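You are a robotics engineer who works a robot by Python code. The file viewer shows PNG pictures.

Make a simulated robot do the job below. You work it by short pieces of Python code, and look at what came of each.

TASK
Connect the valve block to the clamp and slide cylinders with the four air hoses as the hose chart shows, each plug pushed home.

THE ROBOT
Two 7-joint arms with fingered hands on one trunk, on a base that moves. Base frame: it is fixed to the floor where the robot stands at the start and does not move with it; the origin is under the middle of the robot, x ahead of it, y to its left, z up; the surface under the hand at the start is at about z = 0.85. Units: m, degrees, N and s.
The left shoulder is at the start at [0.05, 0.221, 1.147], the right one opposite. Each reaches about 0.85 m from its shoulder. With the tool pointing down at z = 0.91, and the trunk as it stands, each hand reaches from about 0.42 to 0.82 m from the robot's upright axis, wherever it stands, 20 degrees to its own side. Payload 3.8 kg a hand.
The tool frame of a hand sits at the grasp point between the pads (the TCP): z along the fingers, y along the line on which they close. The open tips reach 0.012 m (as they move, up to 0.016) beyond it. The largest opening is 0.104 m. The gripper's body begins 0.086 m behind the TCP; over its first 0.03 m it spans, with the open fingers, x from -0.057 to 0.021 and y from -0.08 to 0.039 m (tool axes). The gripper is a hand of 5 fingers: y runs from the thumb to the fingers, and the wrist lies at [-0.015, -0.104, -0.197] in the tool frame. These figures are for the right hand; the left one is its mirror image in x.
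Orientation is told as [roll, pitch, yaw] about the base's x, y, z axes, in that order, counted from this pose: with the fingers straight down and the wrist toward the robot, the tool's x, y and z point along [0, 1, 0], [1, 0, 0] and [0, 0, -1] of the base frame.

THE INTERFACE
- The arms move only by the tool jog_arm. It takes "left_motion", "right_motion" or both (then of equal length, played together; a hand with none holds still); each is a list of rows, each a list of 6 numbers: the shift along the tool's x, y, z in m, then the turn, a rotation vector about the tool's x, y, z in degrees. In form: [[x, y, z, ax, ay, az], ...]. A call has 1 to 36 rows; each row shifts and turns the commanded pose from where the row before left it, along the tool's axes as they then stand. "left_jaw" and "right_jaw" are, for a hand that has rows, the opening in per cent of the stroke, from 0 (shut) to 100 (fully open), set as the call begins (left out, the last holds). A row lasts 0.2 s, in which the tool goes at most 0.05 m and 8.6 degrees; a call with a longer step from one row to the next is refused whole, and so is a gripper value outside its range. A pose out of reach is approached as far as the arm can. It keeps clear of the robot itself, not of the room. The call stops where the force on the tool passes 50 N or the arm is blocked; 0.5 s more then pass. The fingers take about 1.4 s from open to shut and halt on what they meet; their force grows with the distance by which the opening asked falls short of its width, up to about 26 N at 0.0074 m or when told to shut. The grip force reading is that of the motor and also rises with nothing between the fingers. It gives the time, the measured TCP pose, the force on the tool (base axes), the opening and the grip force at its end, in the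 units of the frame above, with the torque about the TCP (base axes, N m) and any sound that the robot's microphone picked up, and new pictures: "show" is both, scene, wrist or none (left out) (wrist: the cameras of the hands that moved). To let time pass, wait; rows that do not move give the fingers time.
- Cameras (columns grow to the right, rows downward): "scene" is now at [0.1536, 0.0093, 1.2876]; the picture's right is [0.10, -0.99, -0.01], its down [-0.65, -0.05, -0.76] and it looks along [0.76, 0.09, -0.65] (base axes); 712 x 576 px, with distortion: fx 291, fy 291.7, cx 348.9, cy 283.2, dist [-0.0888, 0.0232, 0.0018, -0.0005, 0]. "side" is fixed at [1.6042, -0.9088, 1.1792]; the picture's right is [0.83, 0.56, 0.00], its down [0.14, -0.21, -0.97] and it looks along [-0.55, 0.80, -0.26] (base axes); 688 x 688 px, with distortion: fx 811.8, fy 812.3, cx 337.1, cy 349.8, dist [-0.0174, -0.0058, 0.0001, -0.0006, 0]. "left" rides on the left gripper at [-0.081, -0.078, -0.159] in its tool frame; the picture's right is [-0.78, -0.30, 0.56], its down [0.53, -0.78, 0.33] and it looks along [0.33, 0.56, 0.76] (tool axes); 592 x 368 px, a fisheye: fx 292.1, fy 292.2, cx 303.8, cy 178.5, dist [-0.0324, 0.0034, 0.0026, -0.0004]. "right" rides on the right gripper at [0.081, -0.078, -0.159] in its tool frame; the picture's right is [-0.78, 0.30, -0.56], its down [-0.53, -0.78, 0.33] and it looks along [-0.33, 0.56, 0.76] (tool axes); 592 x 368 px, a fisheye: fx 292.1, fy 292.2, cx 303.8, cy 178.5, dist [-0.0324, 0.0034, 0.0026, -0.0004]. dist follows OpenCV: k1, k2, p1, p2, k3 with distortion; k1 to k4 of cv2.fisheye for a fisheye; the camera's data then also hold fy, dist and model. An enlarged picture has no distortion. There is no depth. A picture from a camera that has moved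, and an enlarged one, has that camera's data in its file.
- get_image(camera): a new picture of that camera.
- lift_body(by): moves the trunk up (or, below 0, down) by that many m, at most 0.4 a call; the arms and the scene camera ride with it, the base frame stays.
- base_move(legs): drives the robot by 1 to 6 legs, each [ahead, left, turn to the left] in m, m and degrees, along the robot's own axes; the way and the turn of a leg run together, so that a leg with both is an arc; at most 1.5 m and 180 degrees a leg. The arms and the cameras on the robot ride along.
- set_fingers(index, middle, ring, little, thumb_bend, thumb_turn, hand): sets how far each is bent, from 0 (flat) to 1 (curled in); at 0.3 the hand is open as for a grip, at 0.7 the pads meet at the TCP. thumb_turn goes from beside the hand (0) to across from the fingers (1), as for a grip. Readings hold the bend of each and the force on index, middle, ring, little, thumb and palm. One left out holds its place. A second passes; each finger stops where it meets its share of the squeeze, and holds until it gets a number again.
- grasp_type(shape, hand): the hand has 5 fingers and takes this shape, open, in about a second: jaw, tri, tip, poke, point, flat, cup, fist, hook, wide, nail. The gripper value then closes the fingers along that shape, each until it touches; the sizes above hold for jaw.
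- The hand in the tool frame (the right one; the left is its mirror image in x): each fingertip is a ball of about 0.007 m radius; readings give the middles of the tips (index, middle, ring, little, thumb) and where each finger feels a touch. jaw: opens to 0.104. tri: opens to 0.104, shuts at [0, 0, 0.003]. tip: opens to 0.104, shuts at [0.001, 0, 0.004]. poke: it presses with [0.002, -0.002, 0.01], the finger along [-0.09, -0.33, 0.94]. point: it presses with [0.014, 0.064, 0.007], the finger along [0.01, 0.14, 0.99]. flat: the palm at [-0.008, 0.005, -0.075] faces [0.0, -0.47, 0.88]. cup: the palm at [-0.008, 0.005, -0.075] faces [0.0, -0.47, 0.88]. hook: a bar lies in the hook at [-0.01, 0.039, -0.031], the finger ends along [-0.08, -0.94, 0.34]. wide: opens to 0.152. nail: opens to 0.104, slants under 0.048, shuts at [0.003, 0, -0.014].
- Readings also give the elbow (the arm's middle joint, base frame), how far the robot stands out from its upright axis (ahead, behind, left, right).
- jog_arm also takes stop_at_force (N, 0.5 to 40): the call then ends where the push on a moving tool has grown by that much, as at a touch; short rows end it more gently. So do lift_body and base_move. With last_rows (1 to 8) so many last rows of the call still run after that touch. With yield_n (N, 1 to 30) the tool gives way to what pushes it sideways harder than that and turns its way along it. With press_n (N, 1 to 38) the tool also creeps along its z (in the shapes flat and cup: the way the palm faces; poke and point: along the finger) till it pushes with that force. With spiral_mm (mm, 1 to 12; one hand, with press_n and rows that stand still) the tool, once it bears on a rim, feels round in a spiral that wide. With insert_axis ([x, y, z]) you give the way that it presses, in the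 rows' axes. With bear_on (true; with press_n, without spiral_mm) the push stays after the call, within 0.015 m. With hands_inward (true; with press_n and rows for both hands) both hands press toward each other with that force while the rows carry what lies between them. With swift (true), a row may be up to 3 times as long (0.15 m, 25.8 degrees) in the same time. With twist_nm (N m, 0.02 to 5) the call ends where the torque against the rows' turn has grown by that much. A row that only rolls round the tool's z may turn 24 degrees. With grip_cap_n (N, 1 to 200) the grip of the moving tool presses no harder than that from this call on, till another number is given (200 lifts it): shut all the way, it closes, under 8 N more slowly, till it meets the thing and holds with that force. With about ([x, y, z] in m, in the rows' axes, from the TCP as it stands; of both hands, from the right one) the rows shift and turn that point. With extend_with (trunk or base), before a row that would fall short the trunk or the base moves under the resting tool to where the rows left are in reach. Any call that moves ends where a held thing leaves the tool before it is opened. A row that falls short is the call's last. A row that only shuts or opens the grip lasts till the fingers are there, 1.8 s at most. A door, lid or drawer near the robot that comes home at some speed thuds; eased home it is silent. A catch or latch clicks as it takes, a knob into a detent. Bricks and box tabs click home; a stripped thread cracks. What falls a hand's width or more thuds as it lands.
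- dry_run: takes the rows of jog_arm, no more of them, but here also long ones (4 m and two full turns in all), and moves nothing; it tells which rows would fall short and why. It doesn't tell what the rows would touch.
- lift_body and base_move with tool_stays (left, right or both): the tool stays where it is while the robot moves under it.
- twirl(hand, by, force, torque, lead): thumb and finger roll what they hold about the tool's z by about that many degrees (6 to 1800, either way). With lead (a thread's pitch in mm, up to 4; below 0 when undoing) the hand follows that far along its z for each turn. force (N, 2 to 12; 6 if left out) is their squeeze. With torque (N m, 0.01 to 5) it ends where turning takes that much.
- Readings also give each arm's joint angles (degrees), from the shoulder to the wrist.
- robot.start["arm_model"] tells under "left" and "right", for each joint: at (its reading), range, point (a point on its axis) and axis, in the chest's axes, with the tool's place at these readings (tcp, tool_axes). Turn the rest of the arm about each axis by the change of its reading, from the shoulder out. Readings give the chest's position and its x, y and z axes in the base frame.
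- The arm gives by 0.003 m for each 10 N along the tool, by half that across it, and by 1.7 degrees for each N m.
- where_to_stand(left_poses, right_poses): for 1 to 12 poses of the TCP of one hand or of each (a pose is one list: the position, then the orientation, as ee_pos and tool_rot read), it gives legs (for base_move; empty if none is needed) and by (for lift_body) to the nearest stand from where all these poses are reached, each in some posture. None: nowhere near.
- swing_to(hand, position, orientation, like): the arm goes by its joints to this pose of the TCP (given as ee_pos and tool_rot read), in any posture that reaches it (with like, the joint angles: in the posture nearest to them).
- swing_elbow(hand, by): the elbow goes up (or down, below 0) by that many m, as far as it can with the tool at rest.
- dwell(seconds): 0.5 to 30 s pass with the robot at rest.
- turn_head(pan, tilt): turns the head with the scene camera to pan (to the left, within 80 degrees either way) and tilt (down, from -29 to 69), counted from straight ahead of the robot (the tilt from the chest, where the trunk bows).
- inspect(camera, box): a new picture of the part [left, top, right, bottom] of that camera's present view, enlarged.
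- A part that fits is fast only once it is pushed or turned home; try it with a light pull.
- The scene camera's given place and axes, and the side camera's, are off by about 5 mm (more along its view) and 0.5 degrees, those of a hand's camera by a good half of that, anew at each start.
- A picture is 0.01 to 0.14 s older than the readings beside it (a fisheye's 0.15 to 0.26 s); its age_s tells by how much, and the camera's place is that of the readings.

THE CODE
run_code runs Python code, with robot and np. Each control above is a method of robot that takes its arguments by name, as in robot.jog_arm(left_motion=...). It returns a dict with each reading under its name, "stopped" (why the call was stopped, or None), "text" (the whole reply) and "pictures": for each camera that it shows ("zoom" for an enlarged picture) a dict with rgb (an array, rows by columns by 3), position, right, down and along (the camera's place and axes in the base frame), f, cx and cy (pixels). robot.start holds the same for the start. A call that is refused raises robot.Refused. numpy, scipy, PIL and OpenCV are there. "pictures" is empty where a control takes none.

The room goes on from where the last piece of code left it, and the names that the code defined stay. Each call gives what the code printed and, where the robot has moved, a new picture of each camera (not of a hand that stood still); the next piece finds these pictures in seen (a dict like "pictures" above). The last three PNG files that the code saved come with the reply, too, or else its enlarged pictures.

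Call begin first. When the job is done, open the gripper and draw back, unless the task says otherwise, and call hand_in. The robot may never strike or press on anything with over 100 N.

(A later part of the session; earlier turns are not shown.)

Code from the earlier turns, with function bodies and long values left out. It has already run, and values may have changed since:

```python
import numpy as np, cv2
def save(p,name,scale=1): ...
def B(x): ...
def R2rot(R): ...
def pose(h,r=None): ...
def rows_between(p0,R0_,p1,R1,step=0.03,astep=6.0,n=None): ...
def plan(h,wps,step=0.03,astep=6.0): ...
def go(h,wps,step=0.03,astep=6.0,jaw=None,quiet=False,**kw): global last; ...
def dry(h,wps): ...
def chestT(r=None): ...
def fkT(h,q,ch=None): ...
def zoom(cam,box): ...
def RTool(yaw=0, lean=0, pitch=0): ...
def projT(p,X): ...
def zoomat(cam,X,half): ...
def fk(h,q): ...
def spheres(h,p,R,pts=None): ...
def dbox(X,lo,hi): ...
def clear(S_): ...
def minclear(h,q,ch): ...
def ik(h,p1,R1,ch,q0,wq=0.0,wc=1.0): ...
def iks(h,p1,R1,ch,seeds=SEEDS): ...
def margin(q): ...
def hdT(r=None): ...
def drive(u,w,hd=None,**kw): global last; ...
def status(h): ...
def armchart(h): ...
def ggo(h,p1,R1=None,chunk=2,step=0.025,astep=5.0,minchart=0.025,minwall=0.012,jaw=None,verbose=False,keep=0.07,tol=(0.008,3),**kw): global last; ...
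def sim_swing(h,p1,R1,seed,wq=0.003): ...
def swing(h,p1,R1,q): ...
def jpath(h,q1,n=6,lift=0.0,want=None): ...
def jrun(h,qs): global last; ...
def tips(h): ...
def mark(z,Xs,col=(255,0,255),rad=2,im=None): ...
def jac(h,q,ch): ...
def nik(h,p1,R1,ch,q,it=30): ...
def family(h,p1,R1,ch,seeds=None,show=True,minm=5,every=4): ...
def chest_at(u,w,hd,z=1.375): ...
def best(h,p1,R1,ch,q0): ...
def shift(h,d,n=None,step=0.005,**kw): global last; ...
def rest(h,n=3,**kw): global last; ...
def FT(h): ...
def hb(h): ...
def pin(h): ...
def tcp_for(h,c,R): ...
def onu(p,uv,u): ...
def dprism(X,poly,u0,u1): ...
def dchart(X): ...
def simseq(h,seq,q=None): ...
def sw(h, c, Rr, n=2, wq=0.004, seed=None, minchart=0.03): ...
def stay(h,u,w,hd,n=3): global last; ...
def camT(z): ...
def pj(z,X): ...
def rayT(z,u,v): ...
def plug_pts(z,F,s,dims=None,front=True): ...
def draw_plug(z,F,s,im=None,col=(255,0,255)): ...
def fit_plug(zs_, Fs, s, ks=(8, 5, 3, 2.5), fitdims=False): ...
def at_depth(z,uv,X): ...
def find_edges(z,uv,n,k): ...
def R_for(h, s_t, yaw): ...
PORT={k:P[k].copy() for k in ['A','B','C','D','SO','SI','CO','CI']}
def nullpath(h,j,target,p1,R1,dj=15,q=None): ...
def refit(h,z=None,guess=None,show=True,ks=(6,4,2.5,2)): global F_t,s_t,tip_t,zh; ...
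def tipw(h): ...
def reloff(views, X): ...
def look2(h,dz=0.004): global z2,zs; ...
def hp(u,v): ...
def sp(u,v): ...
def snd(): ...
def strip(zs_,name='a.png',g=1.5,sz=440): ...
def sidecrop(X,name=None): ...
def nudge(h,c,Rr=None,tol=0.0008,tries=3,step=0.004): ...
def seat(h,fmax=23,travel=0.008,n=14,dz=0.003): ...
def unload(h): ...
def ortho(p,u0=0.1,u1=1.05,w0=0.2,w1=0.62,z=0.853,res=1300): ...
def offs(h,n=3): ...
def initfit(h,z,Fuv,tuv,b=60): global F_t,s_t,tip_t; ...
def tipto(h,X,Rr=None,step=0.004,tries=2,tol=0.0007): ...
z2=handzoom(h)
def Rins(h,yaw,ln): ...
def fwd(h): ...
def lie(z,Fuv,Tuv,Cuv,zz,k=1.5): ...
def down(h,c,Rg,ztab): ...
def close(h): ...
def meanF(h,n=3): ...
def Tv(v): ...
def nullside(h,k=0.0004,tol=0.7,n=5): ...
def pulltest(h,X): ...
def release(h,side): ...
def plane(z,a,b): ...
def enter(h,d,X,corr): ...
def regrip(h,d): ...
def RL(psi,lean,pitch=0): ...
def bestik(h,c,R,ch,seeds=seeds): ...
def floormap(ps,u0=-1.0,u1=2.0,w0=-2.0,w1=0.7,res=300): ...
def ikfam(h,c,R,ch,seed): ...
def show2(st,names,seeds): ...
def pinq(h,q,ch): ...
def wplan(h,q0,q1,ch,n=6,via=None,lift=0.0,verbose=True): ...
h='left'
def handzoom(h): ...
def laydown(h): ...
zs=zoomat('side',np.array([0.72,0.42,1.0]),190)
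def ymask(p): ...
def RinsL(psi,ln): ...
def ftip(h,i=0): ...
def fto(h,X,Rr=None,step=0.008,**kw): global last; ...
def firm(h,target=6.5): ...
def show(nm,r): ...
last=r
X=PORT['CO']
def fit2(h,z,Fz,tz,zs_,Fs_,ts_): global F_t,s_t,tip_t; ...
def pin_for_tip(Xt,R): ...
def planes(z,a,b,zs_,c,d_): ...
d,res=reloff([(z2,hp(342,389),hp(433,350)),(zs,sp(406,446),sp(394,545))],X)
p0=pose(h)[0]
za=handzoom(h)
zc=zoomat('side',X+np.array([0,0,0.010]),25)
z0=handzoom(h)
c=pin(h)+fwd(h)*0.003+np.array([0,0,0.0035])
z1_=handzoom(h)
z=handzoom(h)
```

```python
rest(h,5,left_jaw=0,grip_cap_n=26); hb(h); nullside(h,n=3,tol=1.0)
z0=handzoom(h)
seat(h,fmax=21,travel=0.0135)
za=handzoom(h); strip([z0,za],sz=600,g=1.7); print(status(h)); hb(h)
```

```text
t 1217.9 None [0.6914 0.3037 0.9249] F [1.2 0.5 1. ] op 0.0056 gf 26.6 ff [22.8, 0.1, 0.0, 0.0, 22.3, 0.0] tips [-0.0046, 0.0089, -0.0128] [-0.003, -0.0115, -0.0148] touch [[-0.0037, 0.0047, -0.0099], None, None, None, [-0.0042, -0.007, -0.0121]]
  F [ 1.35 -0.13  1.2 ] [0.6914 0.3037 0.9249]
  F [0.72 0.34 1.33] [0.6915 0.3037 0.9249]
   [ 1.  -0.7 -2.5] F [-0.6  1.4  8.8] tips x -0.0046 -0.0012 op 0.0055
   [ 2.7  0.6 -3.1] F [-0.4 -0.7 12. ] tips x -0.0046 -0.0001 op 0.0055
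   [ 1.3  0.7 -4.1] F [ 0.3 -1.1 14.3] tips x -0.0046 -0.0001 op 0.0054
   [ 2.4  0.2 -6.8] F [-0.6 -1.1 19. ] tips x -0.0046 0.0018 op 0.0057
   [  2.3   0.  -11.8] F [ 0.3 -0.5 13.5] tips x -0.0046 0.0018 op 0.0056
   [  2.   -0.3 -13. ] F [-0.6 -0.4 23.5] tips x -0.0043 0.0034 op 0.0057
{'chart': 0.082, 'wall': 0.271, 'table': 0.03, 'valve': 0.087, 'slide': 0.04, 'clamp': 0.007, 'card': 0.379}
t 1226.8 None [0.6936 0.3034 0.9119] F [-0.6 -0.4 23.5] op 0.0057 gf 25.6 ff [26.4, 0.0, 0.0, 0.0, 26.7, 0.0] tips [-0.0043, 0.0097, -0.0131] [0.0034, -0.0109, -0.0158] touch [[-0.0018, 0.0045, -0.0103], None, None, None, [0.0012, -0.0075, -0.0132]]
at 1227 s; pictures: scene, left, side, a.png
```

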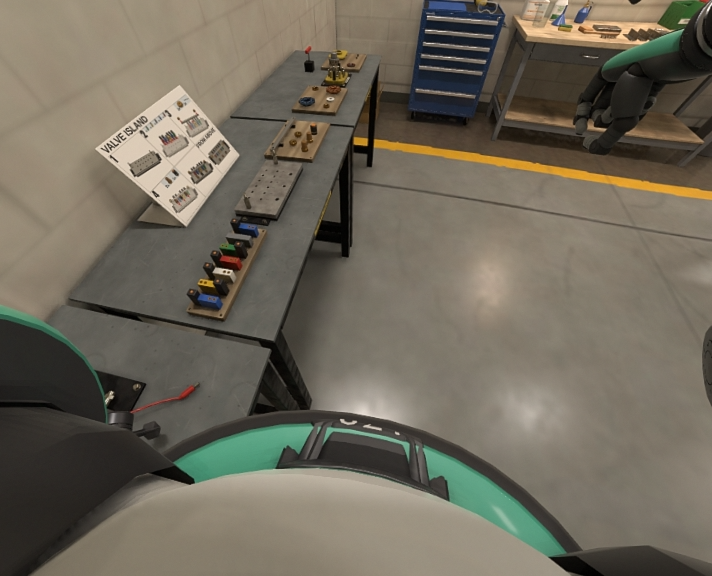

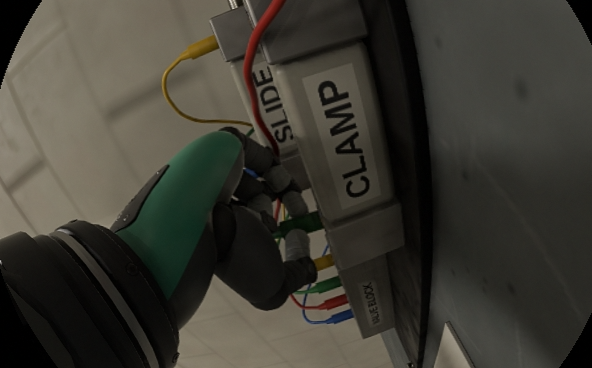

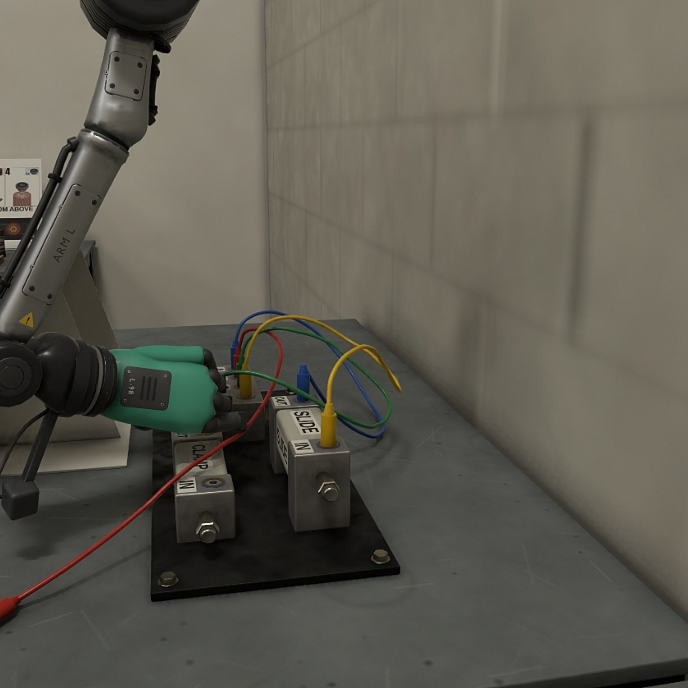

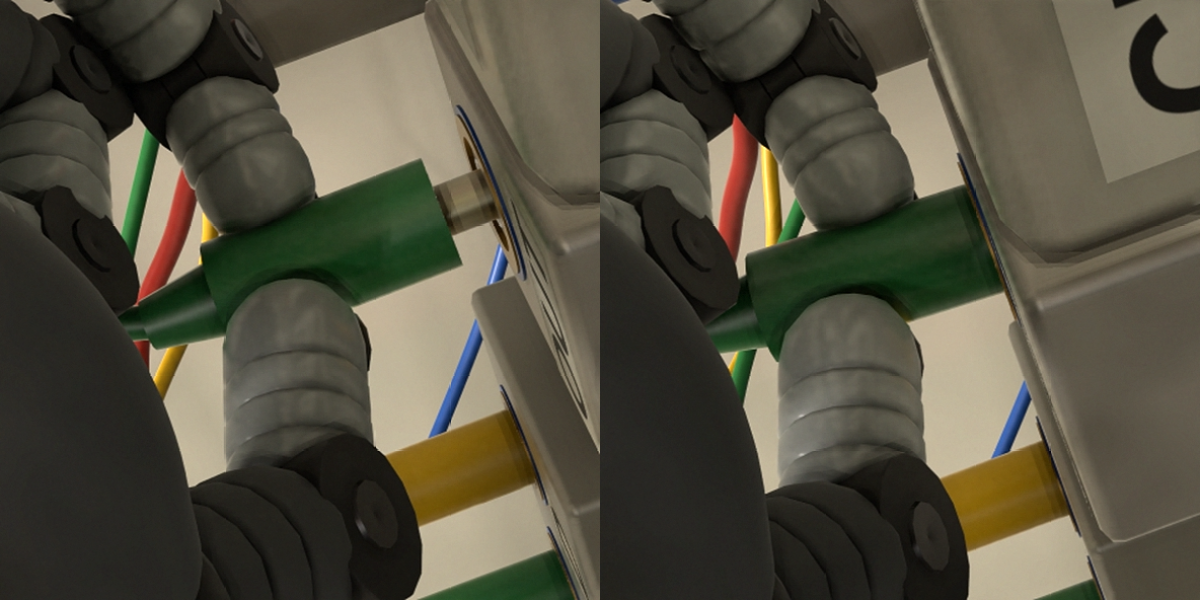

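```python
unload(h); release(h,+0.5)
shift(h,-fwd(h)*0.03+np.array([0,0,0.02]),n=5,stop_at_force=5); hb(h)
za=zoomat(h,X+[0,0,0.02],55); zc=zoom('side',[140,330,290,480]); strip([za,zc],sz=650,g=1.7); print(status(h))
```

```text
unloaded [-1.   1.3  0.1]
t 1232.6 None [0.6915 0.3035 0.9159] F [ 0.6  1.  -0.4] op 0.021 gf 0.1 ff [0.0, 0.0, 0.0, 0.1, 0.0, 0.0] tips [-0.0035, 0.0175, -0.0131] [-0.0036, -0.0173, -0.0148] touch None
t 1233.4 None [0.6991 0.3013 0.9209] F [-0.5 -0.1 -0.4] op 0.021 gf 0.0 ff [0.1, 0.0, 0.0, 0.0, 0.0, 0.0] tips [-0.0035, 0.0175, -0.0131] [-0.0036, -0.0173, -0.0148] touch None
t 1234.7 None [0.7092 0.299  0.9408] F [-0.8  0.4  0.3] op 0.021 gf 0.0 ff [0.0, 0.1, 0.0, 0.1, 0.0, 0.0] tips [-0.0035, 0.0175, -0.0131] [-0.0036, -0.0173, -0.0148] touch None
{'chart': 0.105, 'wall': 0.262, 'table': 0.061, 'valve': 0.112, 'slide': 0.049, 'clamp': 0.036, 'card': 0.366}
t 1236.5 None [0.7371 0.2856 0.9606] F [-0.9 -0.   0.7] op 0.021 gf 0.1 ff [0.1, 0.0, 0.0, 0.0, 0.0, 0.0] tips [-0.0035, 0.0175, -0.0131] [-0.0036, -0.0173, -0.0148] touch None
{'chart': 0.126, 'wall': 0.261, 'table': 0.081, 'valve': 0.149, 'slide': 0.069, 'clamp': 0.056, 'card': 0.346}
at 1236 s; pictures: scene, left, side, a.png
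```

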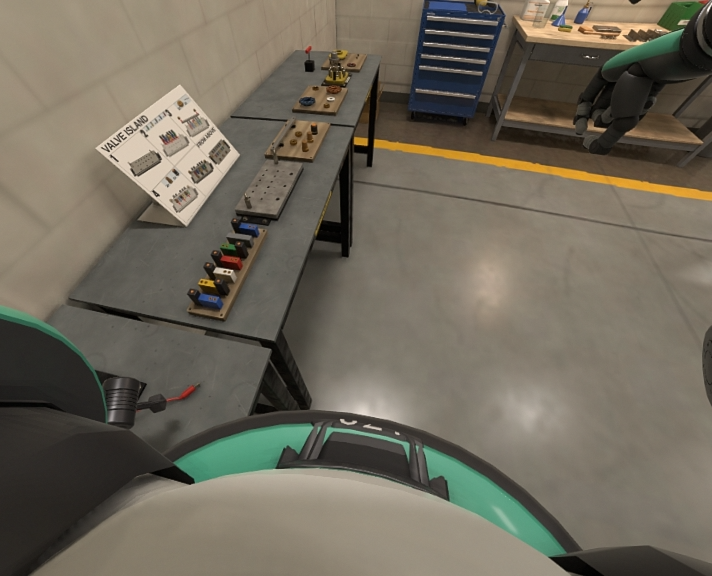

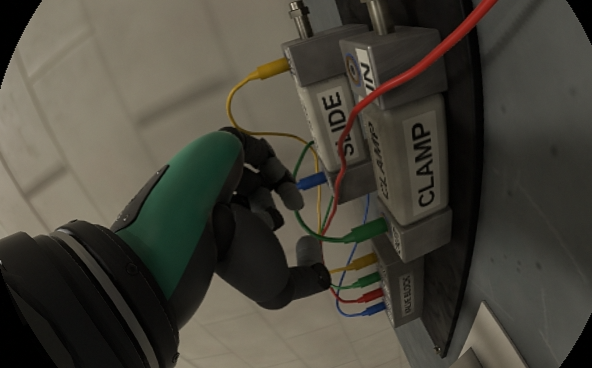

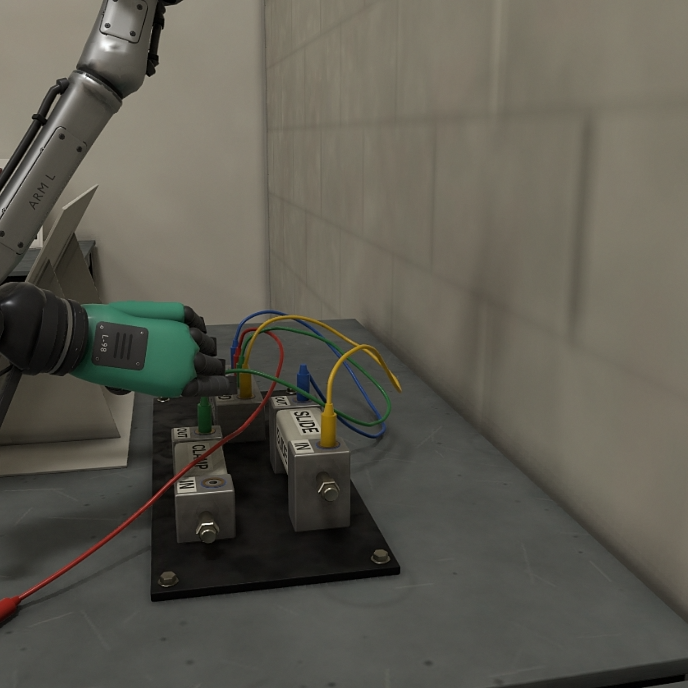

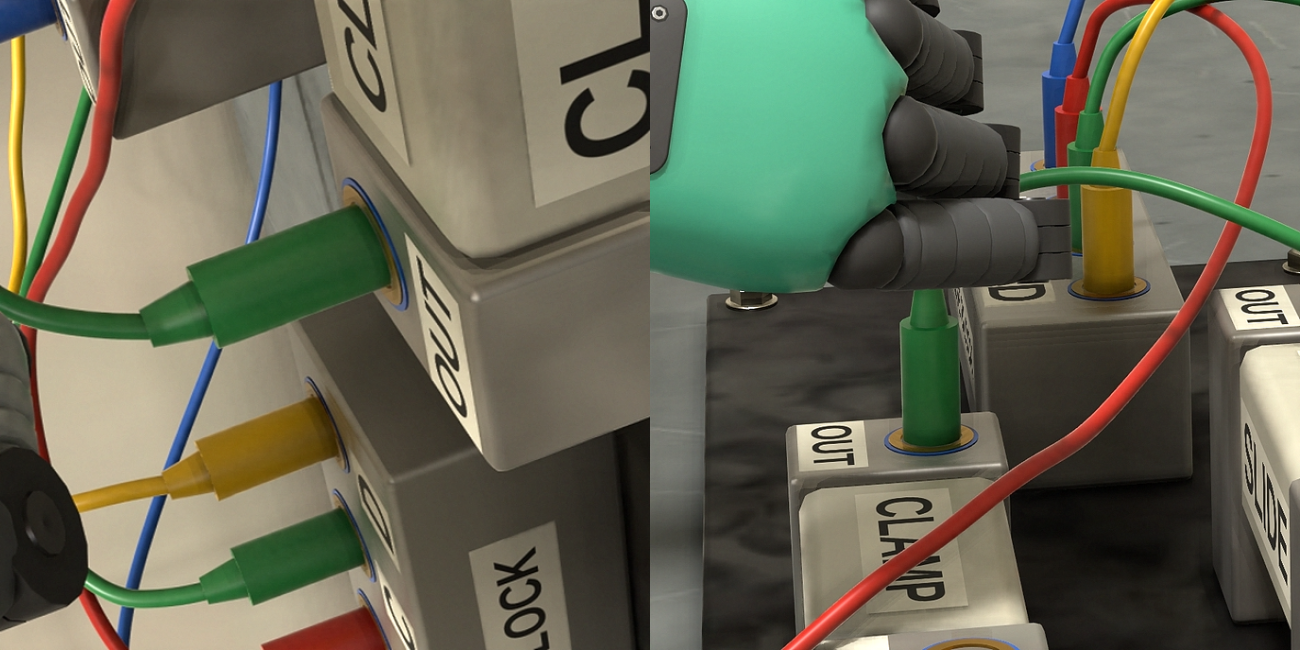

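```python
shift(h,-fwd(h)*0.05+np.array([0,0,0.02]),n=5,stop_at_force=5); hb(h)
ch=chestT(); q0=np.array(last['left_joint angles'],float); print(q0,pin(h))
q1=ikfam(h,(0.93,0.15,0.95),RL(34,-26),ch,[3,95,-88,130,137,60,3]); print(q1)
qs=wplan(h,q0,q1[0],ch,n=9,lift=0.03,via=[0.04,0.02,0])
```

```text
t 1239.1 None [0.7834 0.2638 0.9824] F [ 0.8 -0.9  0.3] op 0.021 gf 0.0 ff [0.0, 0.0, 0.1, 0.0, 0.0, 0.0] tips [-0.0035, 0.0175, -0.0131] [-0.0036, -0.0173, -0.0148] touch None
[ -30.8   86.   -33.6  124.5   30.  -115.3   99.4] [0.7965 0.2576 0.9856]
(array([  4.7072, 101.036 , -88.6665, 133.8166, 140.851 ,  60.5236,
         1.9068]), {'chart': 0.096, 'wall': 0.26, 'table': 0.097, 'valve': 0.27, 'slide': 0.159, 'clamp': 0.082, 'card': 0.272})
    [-24. 100. -37. 129.  42. -96.  89.] [0.826 0.254 0.993] z [-0.82  0.33 -0.47] y [ 0.5   0.82 -0.3 ] {'chart': 0.174, 'wall': 0.261, 'slide': 0.106, 'valve': 0.233, 'table': 0.126}
    [-16. 110. -41. 129.  55. -76.  78.] [0.853 0.248 0.998] z [-0.81  0.21 -0.55] y [ 0.52  0.7  -0.49] {'chart': 0.196, 'wall': 0.271, 'slide': 0.115, 'valve': 0.26, 'table': 0.129}
    [-10. 117. -46. 127.  67. -57.  67.] [0.876 0.24  1.   ] z [-0.76  0.05 -0.65] y [ 0.55  0.58 -0.6 ] {'chart': 0.214, 'wall': 0.282, 'slide': 0.12, 'valve': 0.28, 'table': 0.132}
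    [ -5. 122. -53. 125.  79. -37.  56.] [0.895 0.23  0.999] z [-0.64 -0.13 -0.76] y [ 0.63  0.47 -0.62] {'chart': 0.227, 'wall': 0.291, 'slide': 0.118, 'valve': 0.293, 'table': 0.136}
    [ -3. 124. -61. 124.  92. -18.  45.] [0.91  0.218 0.995] z [-0.46 -0.3  -0.84] y [ 0.72  0.42 -0.55] {'chart': 0.225, 'wall': 0.295, 'slide': 0.117, 'valve': 0.298, 'table': 0.138}
    [ -1. 123. -70. 125. 104.   2.  34.] [0.921 0.204 0.988] z [-0.22 -0.42 -0.88] y [ 0.79  0.45 -0.41] {'chart': 0.187, 'wall': 0.292, 'slide': 0.119, 'valve': 0.297, 'table': 0.134}
    [ -0. 119. -77. 127. 116.  21.  24.] [0.928 0.188 0.978] z [ 0.03 -0.45 -0.89] y [ 0.79  0.56 -0.26] {'chart': 0.137, 'wall': 0.282, 'slide': 0.126, 'valve': 0.279, 'table': 0.123}
    [  1. 111. -84. 131. 129.  41.  13.] [0.931 0.17  0.966] z [ 0.24 -0.39 -0.89] y [ 0.7   0.7  -0.11] {'chart': 0.099, 'wall': 0.27, 'slide': 0.138, 'valve': 0.265, 'table': 0.11}
    [  5. 101. -89. 134. 141.  61.   2.] [0.93 0.15 0.95] z [ 0.36 -0.25 -0.9 ] y [0.56 0.83 0.  ] {'chart': 0.096, 'wall': 0.26, 'slide': 0.159, 'valve': 0.27, 'table': 0.097}
at 1239 s; pictures: scene, left, side
```

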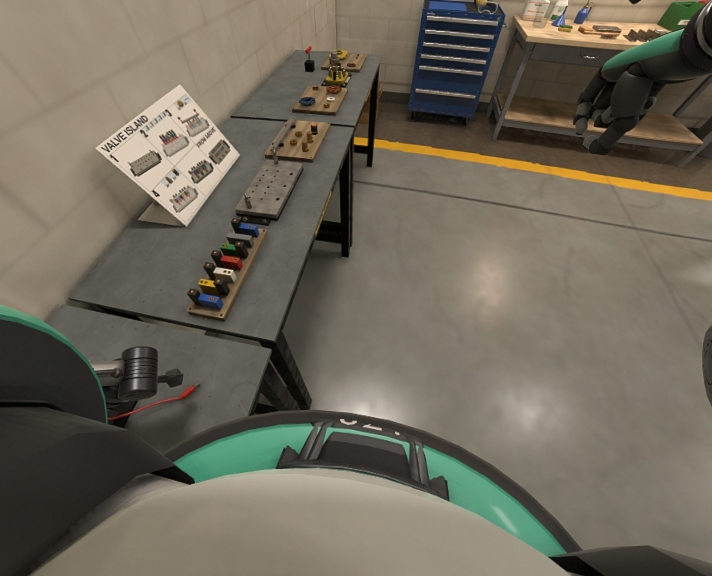

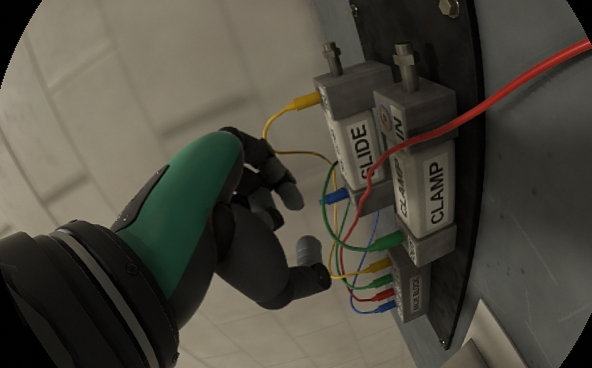

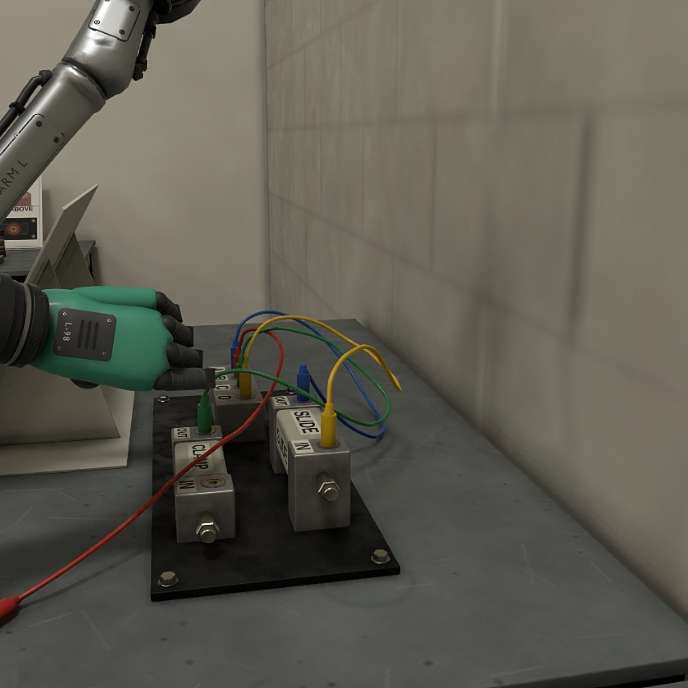

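```python
jrun(h,qs)
sw(h,(0.92,0.140,0.885),RL(34,-26),n=2); print(status(h))
z=handzoom(h); save(z,'a.png',1.5)
```

```text
t 1240.2 None [-26.6, 99.0, -34.8, 128.0, 41.8, -95.7, 88.3] dq 3 0.174 0.263
  t 1241.3 None [-14.7, 109.4, -42.1, 129.2, 54.5, -76.6, 77.5] dq 1 0.196 0.272
  t 1242.4 None [-7.9, 116.2, -47.3, 127.2, 66.6, -57.7, 66.6] dq 2 0.212 0.282
  t 1243.5 None [-3.1, 120.7, -54.1, 125.0, 78.5, -38.9, 55.9] dq 2 0.225 0.29
  t 1244.5 None [-1.0, 123.4, -62.3, 124.3, 90.0, -18.0, 46.2] dq 2 0.224 0.295
  t 1245.7 None [-2.5, 123.3, -69.1, 125.3, 105.3, 3.0, 33.4] dq 1 0.188 0.294
  t 1246.7 None [-1.6, 119.3, -76.5, 127.9, 116.2, 22.0, 23.9] dq 1 0.14 0.284
  t 1247.7 None [-1.4, 111.0, -81.7, 130.6, 127.9, 41.8, 13.9] dq 3 0.1 0.27
  t 1248.8 None [0.9, 101.2, -85.1, 134.1, 141.3, 61.0, 2.3] dq 4 0.098 0.261
t 1248.8 stopped None
  left T [0.9331 0.1473 0.9426] rot [-25.8, 0.1, 12.8] F [-0.3, 0.0, -0.1] op 0.021 gf 0.1 q [0.9, 101.2, -85.1, 134.1, 141.3, 61.0, 2.3] elbT [0.7647 0.2707 1.4072]
  base T [ 0.7569 -0.2472] -43.2 chest [ 0.7259 -0.2442  1.3753] trunk [-0.446, 0.011]
  t 1249.7 None [0.0, 93.8, -85.7, 127.8, 140.0, 62.3, 2.2] dq 1 0.088 0.259
  t 1250.6 None [-0.8, 86.6, -86.0, 120.8, 138.7, 62.9, 2.6] dq 1 0.08 0.263
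t 1250.6 stopped None
  left T [0.9218 0.138  0.8697] rot [-25.9, 0.1, 12.6] F [-0.4, -0.6, -0.5] op 0.021 gf 0.0 q [-0.8, 86.6, -86.0, 120.8, 138.7, 62.9, 2.6] elbT [0.7634 0.2672 1.3281]
  base T [ 0.7569 -0.2472] -43.2 chest [ 0.7257 -0.2442  1.3753] trunk [-0.446, 0.011]
{'chart': 0.08, 'wall': 0.263, 'table': 0.032, 'valve': 0.242, 'slide': 0.156, 'clamp': 0.064, 'card': 0.286}
at 1251 s; pictures: scene, left, side, a.png
```

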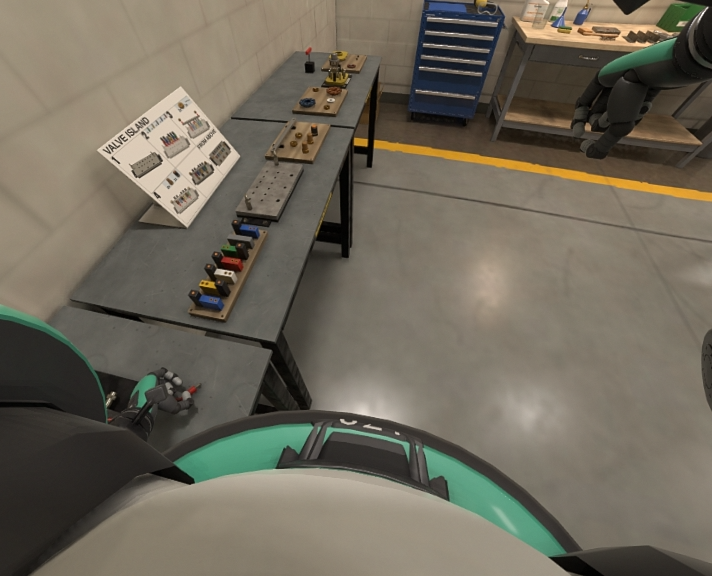

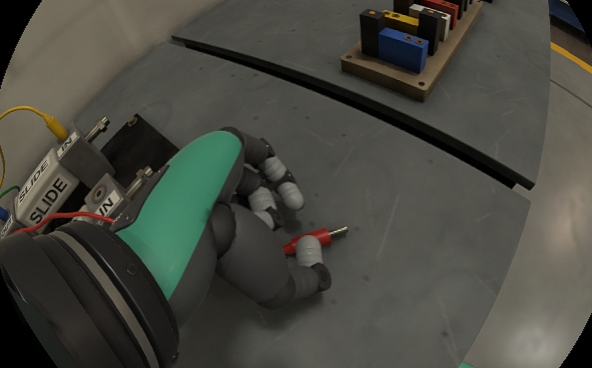

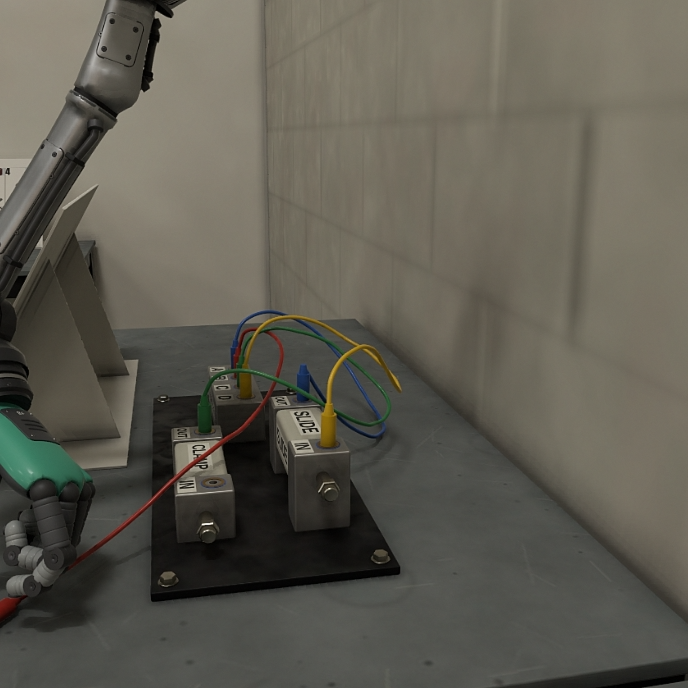

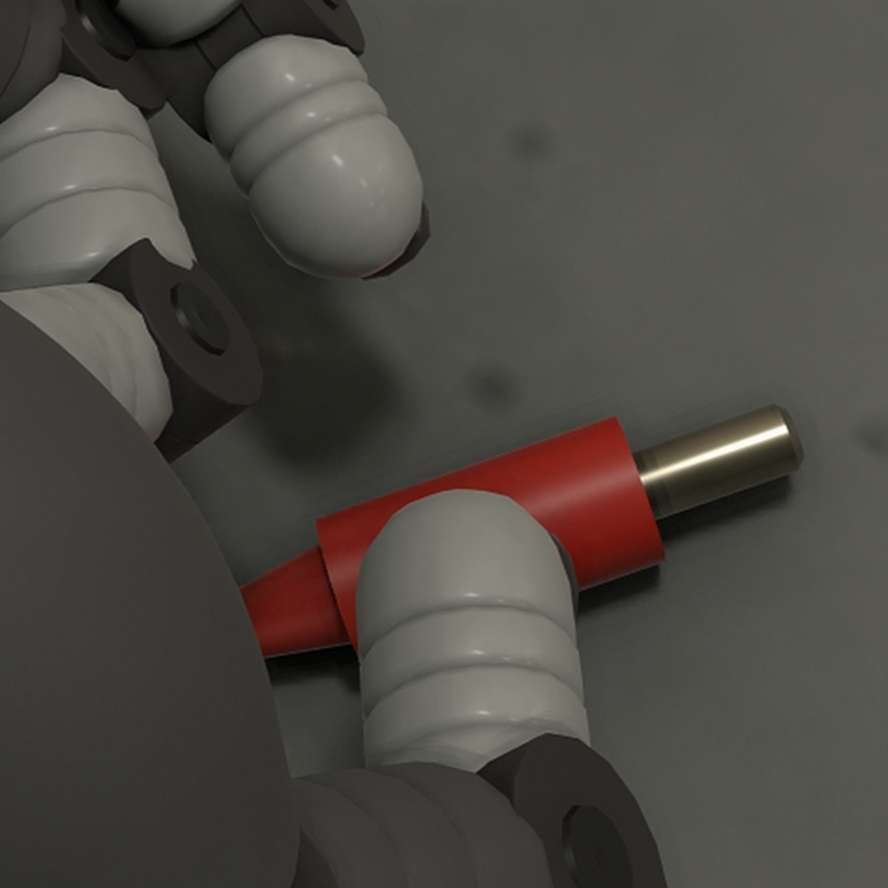

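```python
F,ax,yaw=lie(z,(641,488),(793,437),(300,602),0.8555,k=1.5)
psi=-np.degrees(np.arctan2(ax[1],ax[0])); print(psi)
Rg=RL(psi,-26.5)
down(h,F-ax*0.017,Rg,0.849); print(status(h),last['left_joint angles'])
z=handzoom(h); save(z,'a.png',1.5)
```

```text
F [0.9325 0.1283 0.8555] ax [ 0.8138 -0.5811  0.    ] yaw 144.5 stem 0.0132 L 0.0427
35.52678691875774
above [0.9165 0.1401 0.8697]
t 1256.2 stopped in row 7 (left hand): the force on the tool changed by as much as was asked; the commanded pose now lies on the row's line, as far along as the tool got [0.9205 0.1375 0.8442] F [-0.3 -0.6  1.8] op 0.0209 gf 0.0 ff [0.3, 0.1, 0.0, 0.0, 0.8, 0.0] tips [-0.0028, 0.0173, -0.0142] [-0.0036, -0.0173, -0.0148] touch [None, None, None, None, [0.0015, -0.0213, -0.006]]
[0.9175 0.1397 0.8585] [-0.2985 -0.5576  1.8   ]
{'chart': 0.075, 'wall': 0.268, 'table': 0.006, 'valve': 0.227, 'slide': 0.155, 'clamp': 0.058, 'card': 0.287} [-1.5, 82.2, -86.1, 114.7, 135.7, 61.4, 4.2]
at 1256 s; pictures: scene, left, side, a.png
```

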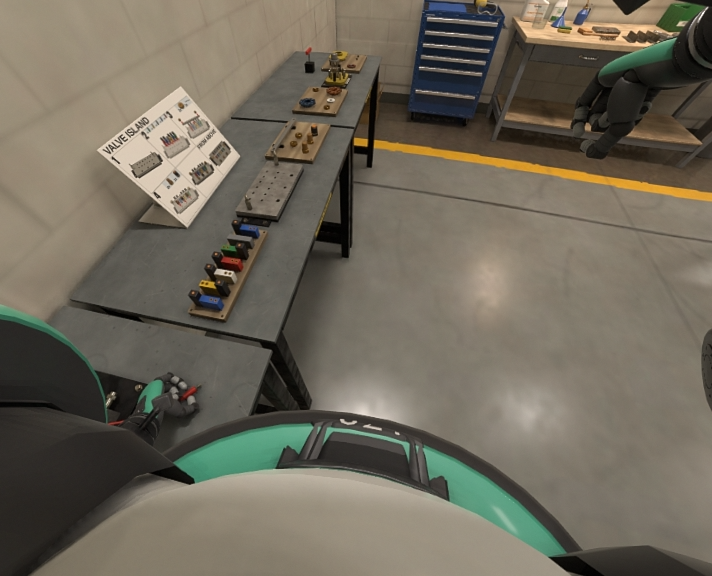

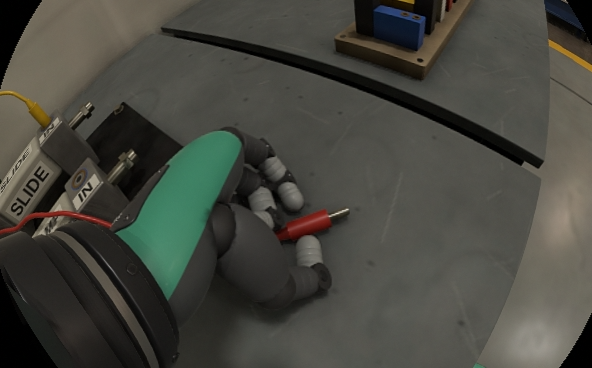

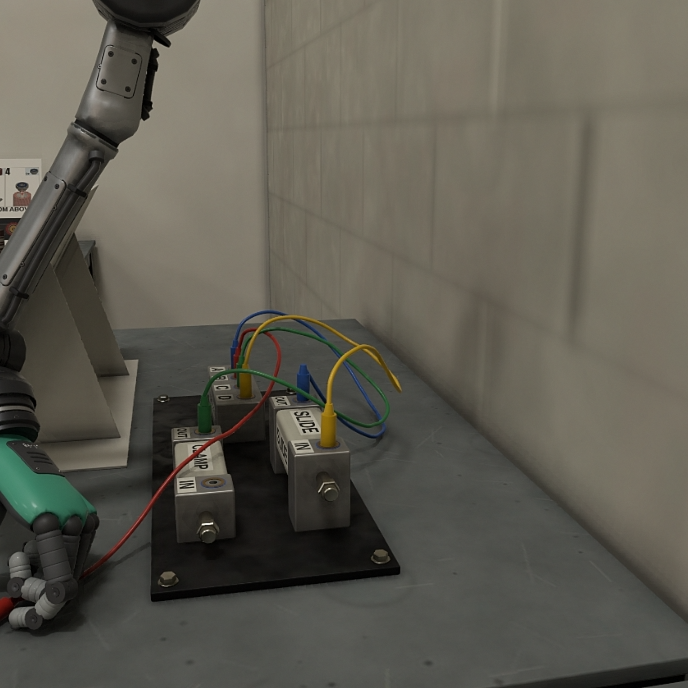

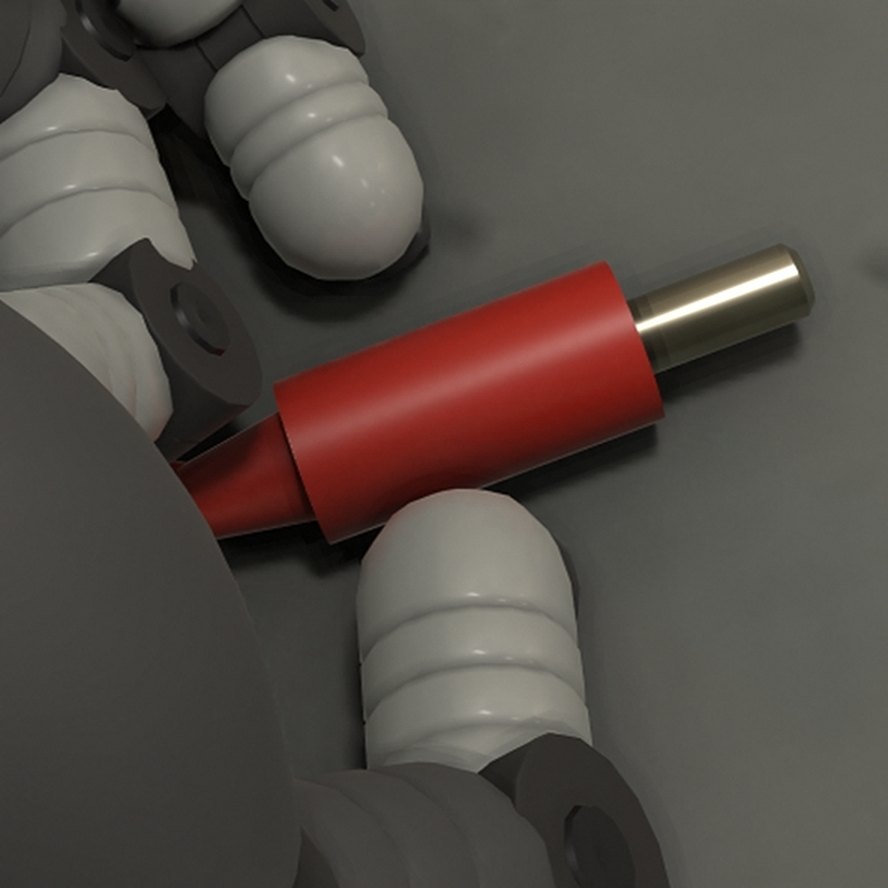

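```python
close(h)
shift(h,np.array([-0.002,0.002,0.015]),n=5); hb(h)
firm(h); print(status(h))
z=handzoom(h); save(z,'a.png',1.5)
```

```text
t 1258.6 None [0.9206 0.1375 0.8443] F [ 0.5 -0.1  2. ] op 0.0061 gf 8.9 ff [9.8, 0.0, 0.0, 0.1, 9.5, 0.1] tips [-0.0037, 0.0088, -0.0139] [-0.0034, -0.0134, -0.0146] touch [[-0.003, 0.0056, -0.0128], None, None, None, [-0.0025, -0.0085, -0.0139]]
[0.9175 0.1397 0.8586]
t 1259.8 None [0.9186 0.1402 0.8576] F [ 0.5 -1.2 -0.2] op 0.0056 gf 4.4 ff [5.6, 0.0, 0.1, 0.1, 5.1, 0.1] tips [-0.0042, 0.009, -0.0129] [-0.0021, -0.0134, -0.0149] touch [[-0.0036, 0.0044, -0.0131], None, None, None, [-0.0018, -0.0083, -0.0134]]
12 t 1260.6 None [0.9186 0.1399 0.8574] F [ 0.4  0.8 -0.4] op 0.0057 gf 5.3 ff [5.8, 0.1, 0.1, 0.0, 5.7, 0.0] tips [-0.0042, 0.009, -0.0129] [-0.0021, -0.0134, -0.0149] touch [[-0.0026, 0.0037, -0.0129], None, None, None, [-0.0022, -0.0078, -0.0132]]
14 t 1261.5 None [0.9186 0.1398 0.8574] F [-0.6 -0.1  0.3] op 0.0057 gf 6.4 ff [6.7, 0.0, 0.0, 0.0, 6.4, 0.1] tips [-0.0042, 0.009, -0.0129] [-0.0021, -0.0134, -0.0149] touch [[-0.0032, 0.0039, -0.0132], None, None, None, [-0.0021, -0.0071, -0.0129]]
16 t 1262.4 None [0.9186 0.1398 0.8574] F [ 0.2 -1.3 -0.5] op 0.0057 gf 6.7 ff [6.9, 0.0, 0.1, 0.0, 6.6, 0.0] tips [-0.0042, 0.009, -0.0129] [-0.0018, -0.0129, -0.0152] touch [[-0.0035, 0.004, -0.0133], None, None, None, [-0.0022, -0.0082, -0.0129]]
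{'chart': 0.073, 'wall': 0.265, 'table': 0.019, 'valve': 0.23, 'slide': 0.152, 'clamp': 0.057, 'card': 0.288}
at 1262 s; pictures: scene, left, side, a.png
```

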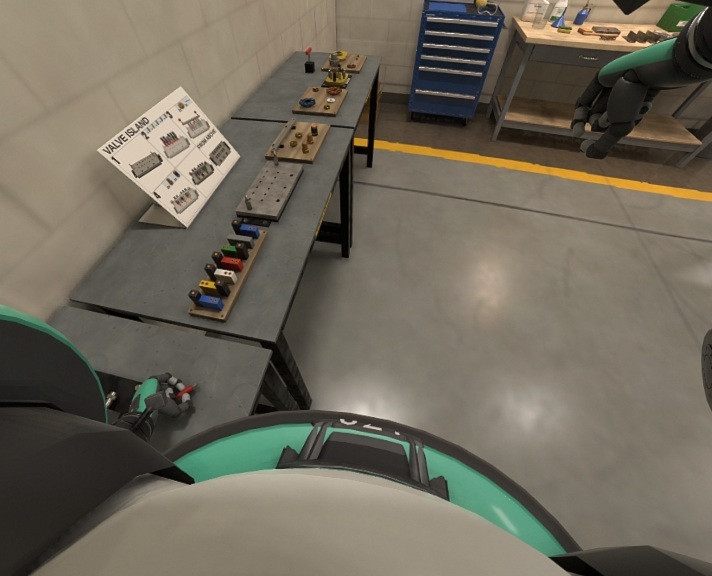

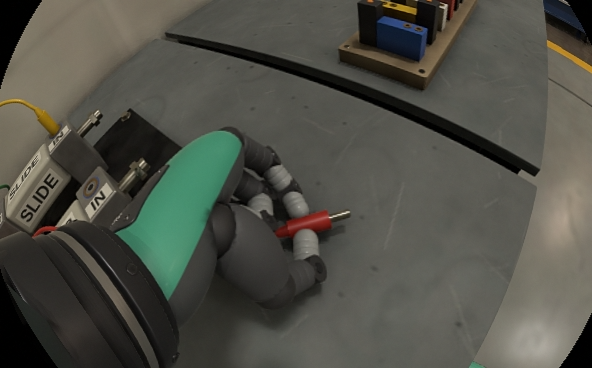

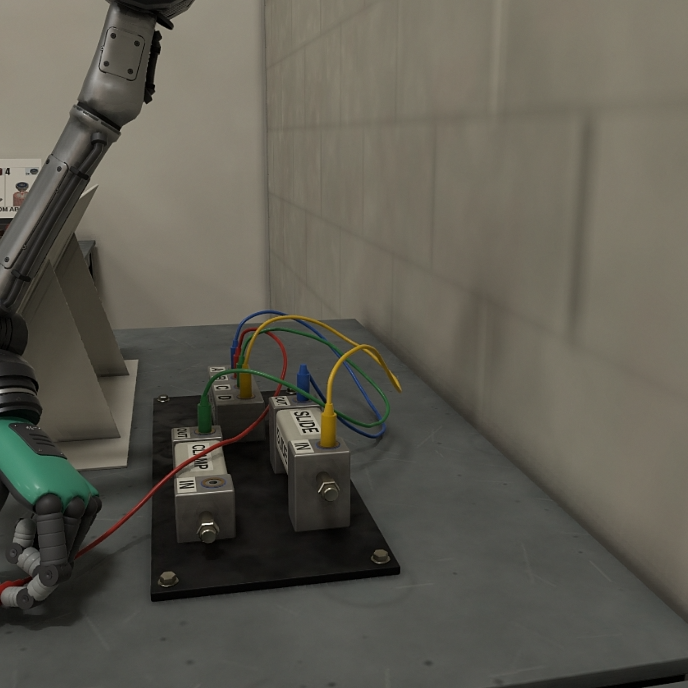

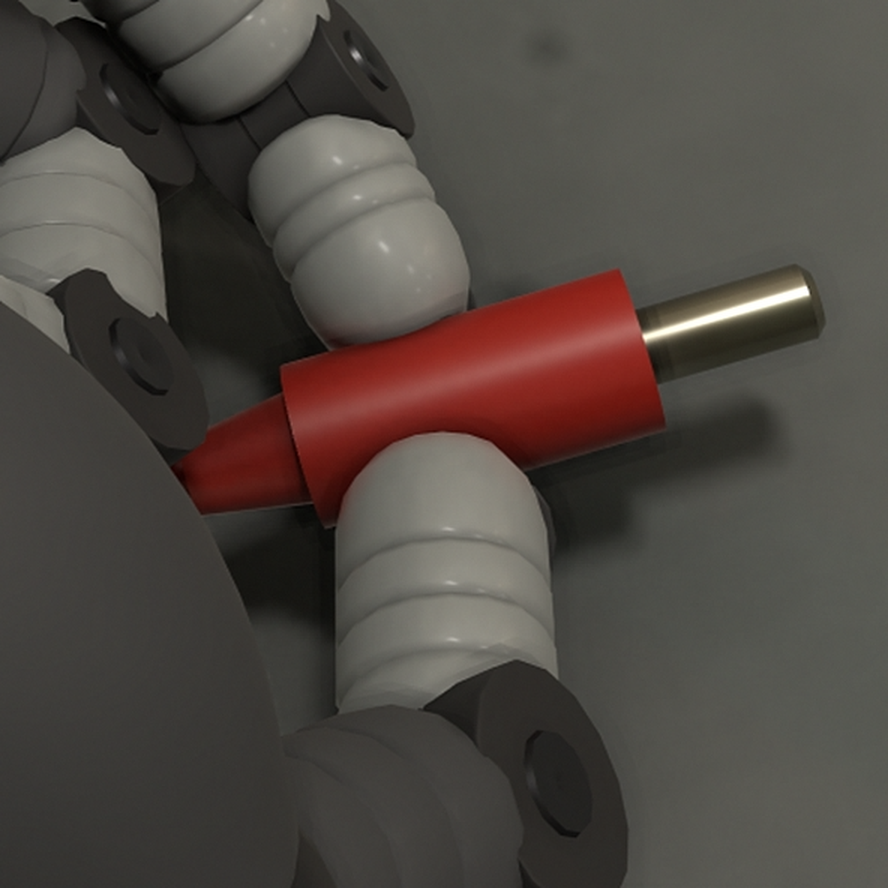

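```python
rest(h,3,left_jaw=0,grip_cap_n=18)
im=initfit(h,z,(643/1.5,348/1.5),(815/1.5,301/1.5),b=64); save(im,'a.png',1.5)
sw(h,(0.925,0.17,0.94),RL(36,-26),n=2); hb(h)
ch=chestT(); q0=np.array(last['left_joint angles'],float); print(q0)
X=PORT['CI']
for psi in (25,35,45,55):
    print(psi,ikfam(h,X+[0,0,0.02],RinsL(psi,68),ch,[46,75,-123,108,23,-104,101]))
q1=ikfam(h,(0.885,0.305,1.06),RinsL(40,60),ch,[35,105,-90,125,25,-98,85]); print(q1)
qs=wplan(h,q0,q1[0],ch,n=9,lift=0.01,via=[0.03,0.01,0.0])
```

```text
s_t [-0.8938 -0.0659  0.4436] b 63.6 lat -3.8 F_t [-0.0186 -0.0015 -0.0032] s [ 0.7752 -0.6317  0.0018] tilt 90.1 res 0.17
  t 1264.0 None [-1.6, 92.5, -85.4, 123.3, 136.2, 60.1, 5.3] dq 0 0.079 0.26
  t 1264.8 None [-1.3, 100.5, -84.8, 128.3, 135.7, 57.5, 7.3] dq 1 0.084 0.261
t 1264.8 stopped None
  left T [0.9285 0.1673 0.9258] rot [-26.4, 0.0, 10.6] F [0.1, -0.3, -0.2] op 0.0052 gf 8.1 q [-1.3, 100.5, -84.8, 128.3, 135.7, 57.5, 7.3] elbT [0.7657 0.2712 1.4009]
  base T [ 0.7569 -0.2472] -43.2 chest [ 0.7259 -0.2446  1.3753] trunk [-0.445, 0.011]
t 1264.8 None [0.9285 0.1673 0.9258] F [ 0.3 -0.1 -0.2] op 0.0052 gf 8.1 ff [8.6, 0.0, 0.0, 0.0, 8.1, 0.0] tips [-0.003, 0.0093, -0.0131] [-0.0018, -0.0129, -0.0152] touch [[-0.0029, 0.0041, -0.013], None, None, None, [-0.0024, -0.0079, -0.0128]]
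[ -1.3 100.5 -84.8 128.3 135.7  57.5   7.3]
25 (array([  52.3917,   71.4708, -124.3545,  101.027 ,   39.5029, -104.4222,
        105.5882]), {'chart': 0.189, 'wall': 0.28, 'table': 0.021, 'valve': 0.195, 'slide': 0.04, 'clamp': 0.01, 'card': 0.273})
35 (array([  48.6172,   72.4915, -123.9505,  104.997 ,   28.4669, -105.7784,
        104.954 ]), {'chart': 0.17, 'wall': 0.282, 'table': 0.021, 'valve': 0.188, 'slide': 0.046, 'clamp': 0.01, 'card': 0.291})
45 (array([  44.    ,   73.6123, -123.3082,  107.9965,   16.8266, -106.771 ,
        103.681 ]), {'chart': 0.149, 'wall': 0.28, 'table': 0.021, 'valve': 0.182, 'slide': 0.053, 'clamp': 0.01, 'card': 0.297})
55 (array([  38.7979,   74.8116, -122.5503,  109.928 ,    4.75  , -107.1462,
        101.9973]), {'chart': 0.125, 'wall': 0.278, 'table': 0.021, 'valve': 0.175, 'slide': 0.06, 'clamp': 0.01, 'card': 0.304})
(array([   0.9572,  102.6325,  -56.6479,  131.9906,   25.0302, -105.1684,
         90.9228]), {'chart': 0.216, 'wall': 0.263, 'table': 0.188, 'valve': 0.29, 'slide': 0.147, 'clamp': 0.161, 'card': 0.237})
    [ -1. 109. -82. 125. 123.  39.  17.] [0.932 0.189 0.958] z [ 0.23 -0.38 -0.89] y [ 0.73  0.68 -0.1 ] {'chart': 0.1, 'wall': 0.268, 'slide': 0.119, 'valve': 0.253, 'table': 0.103}
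    [  2. 116. -78. 123. 111.  21.  26.] [0.936 0.207 0.974] z [ 0.05 -0.43 -0.9 ] y [ 0.81  0.54 -0.21] {'chart': 0.143, 'wall': 0.278, 'slide': 0.111, 'valve': 0.276, 'table': 0.12}
    [  4. 120. -73. 121.  99.   3.  35.] [0.938 0.224 0.989] z [-0.16 -0.38 -0.91] y [ 0.83  0.45 -0.33] {'chart': 0.192, 'wall': 0.286, 'slide': 0.113, 'valve': 0.306, 'table': 0.137}
    [  7. 121. -67. 121.  87. -15.  44.] [0.936 0.24  1.004] z [-0.35 -0.27 -0.9 ] y [ 0.8   0.42 -0.43] {'chart': 0.234, 'wall': 0.285, 'slide': 0.122, 'valve': 0.315, 'table': 0.152}
    [  8. 121. -62. 123.  74. -33.  54.] [0.932 0.255 1.017] z [-0.5  -0.1  -0.86] y [ 0.75  0.46 -0.48] {'chart': 0.257, 'wall': 0.28, 'slide': 0.135, 'valve': 0.319, 'table': 0.161}
    [  9. 119. -58. 126.  62. -51.  63.] [0.925 0.269 1.029] z [-0.6   0.09 -0.8 ] y [ 0.7   0.55 -0.46] {'chart': 0.256, 'wall': 0.277, 'slide': 0.144, 'valve': 0.32, 'table': 0.17}
    [  8. 115. -55. 130.  50. -69.  72.] [0.914 0.282 1.04 ] z [-0.65  0.28 -0.71] y [ 0.67  0.65 -0.36] {'chart': 0.249, 'wall': 0.274, 'slide': 0.148, 'valve': 0.315, 'table': 0.18}
    [  5. 109. -55. 132.  37. -87.  82.] [0.901 0.294 1.051] z [-0.66  0.44 -0.61] y [ 0.66  0.73 -0.18] {'chart': 0.238, 'wall': 0.27, 'slide': 0.146, 'valve': 0.305, 'table': 0.192}
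    [   1.  103.  -57.  132.   25. -105.   91.] [0.885 0.305 1.06 ] z [-0.64  0.58 -0.5 ] y [0.64 0.76 0.07] {'chart': 0.216, 'wall': 0.263, 'slide': 0.147, 'valve': 0.29, 'table': 0.188}
at 1265 s; pictures: scene, left, side, a.png
```

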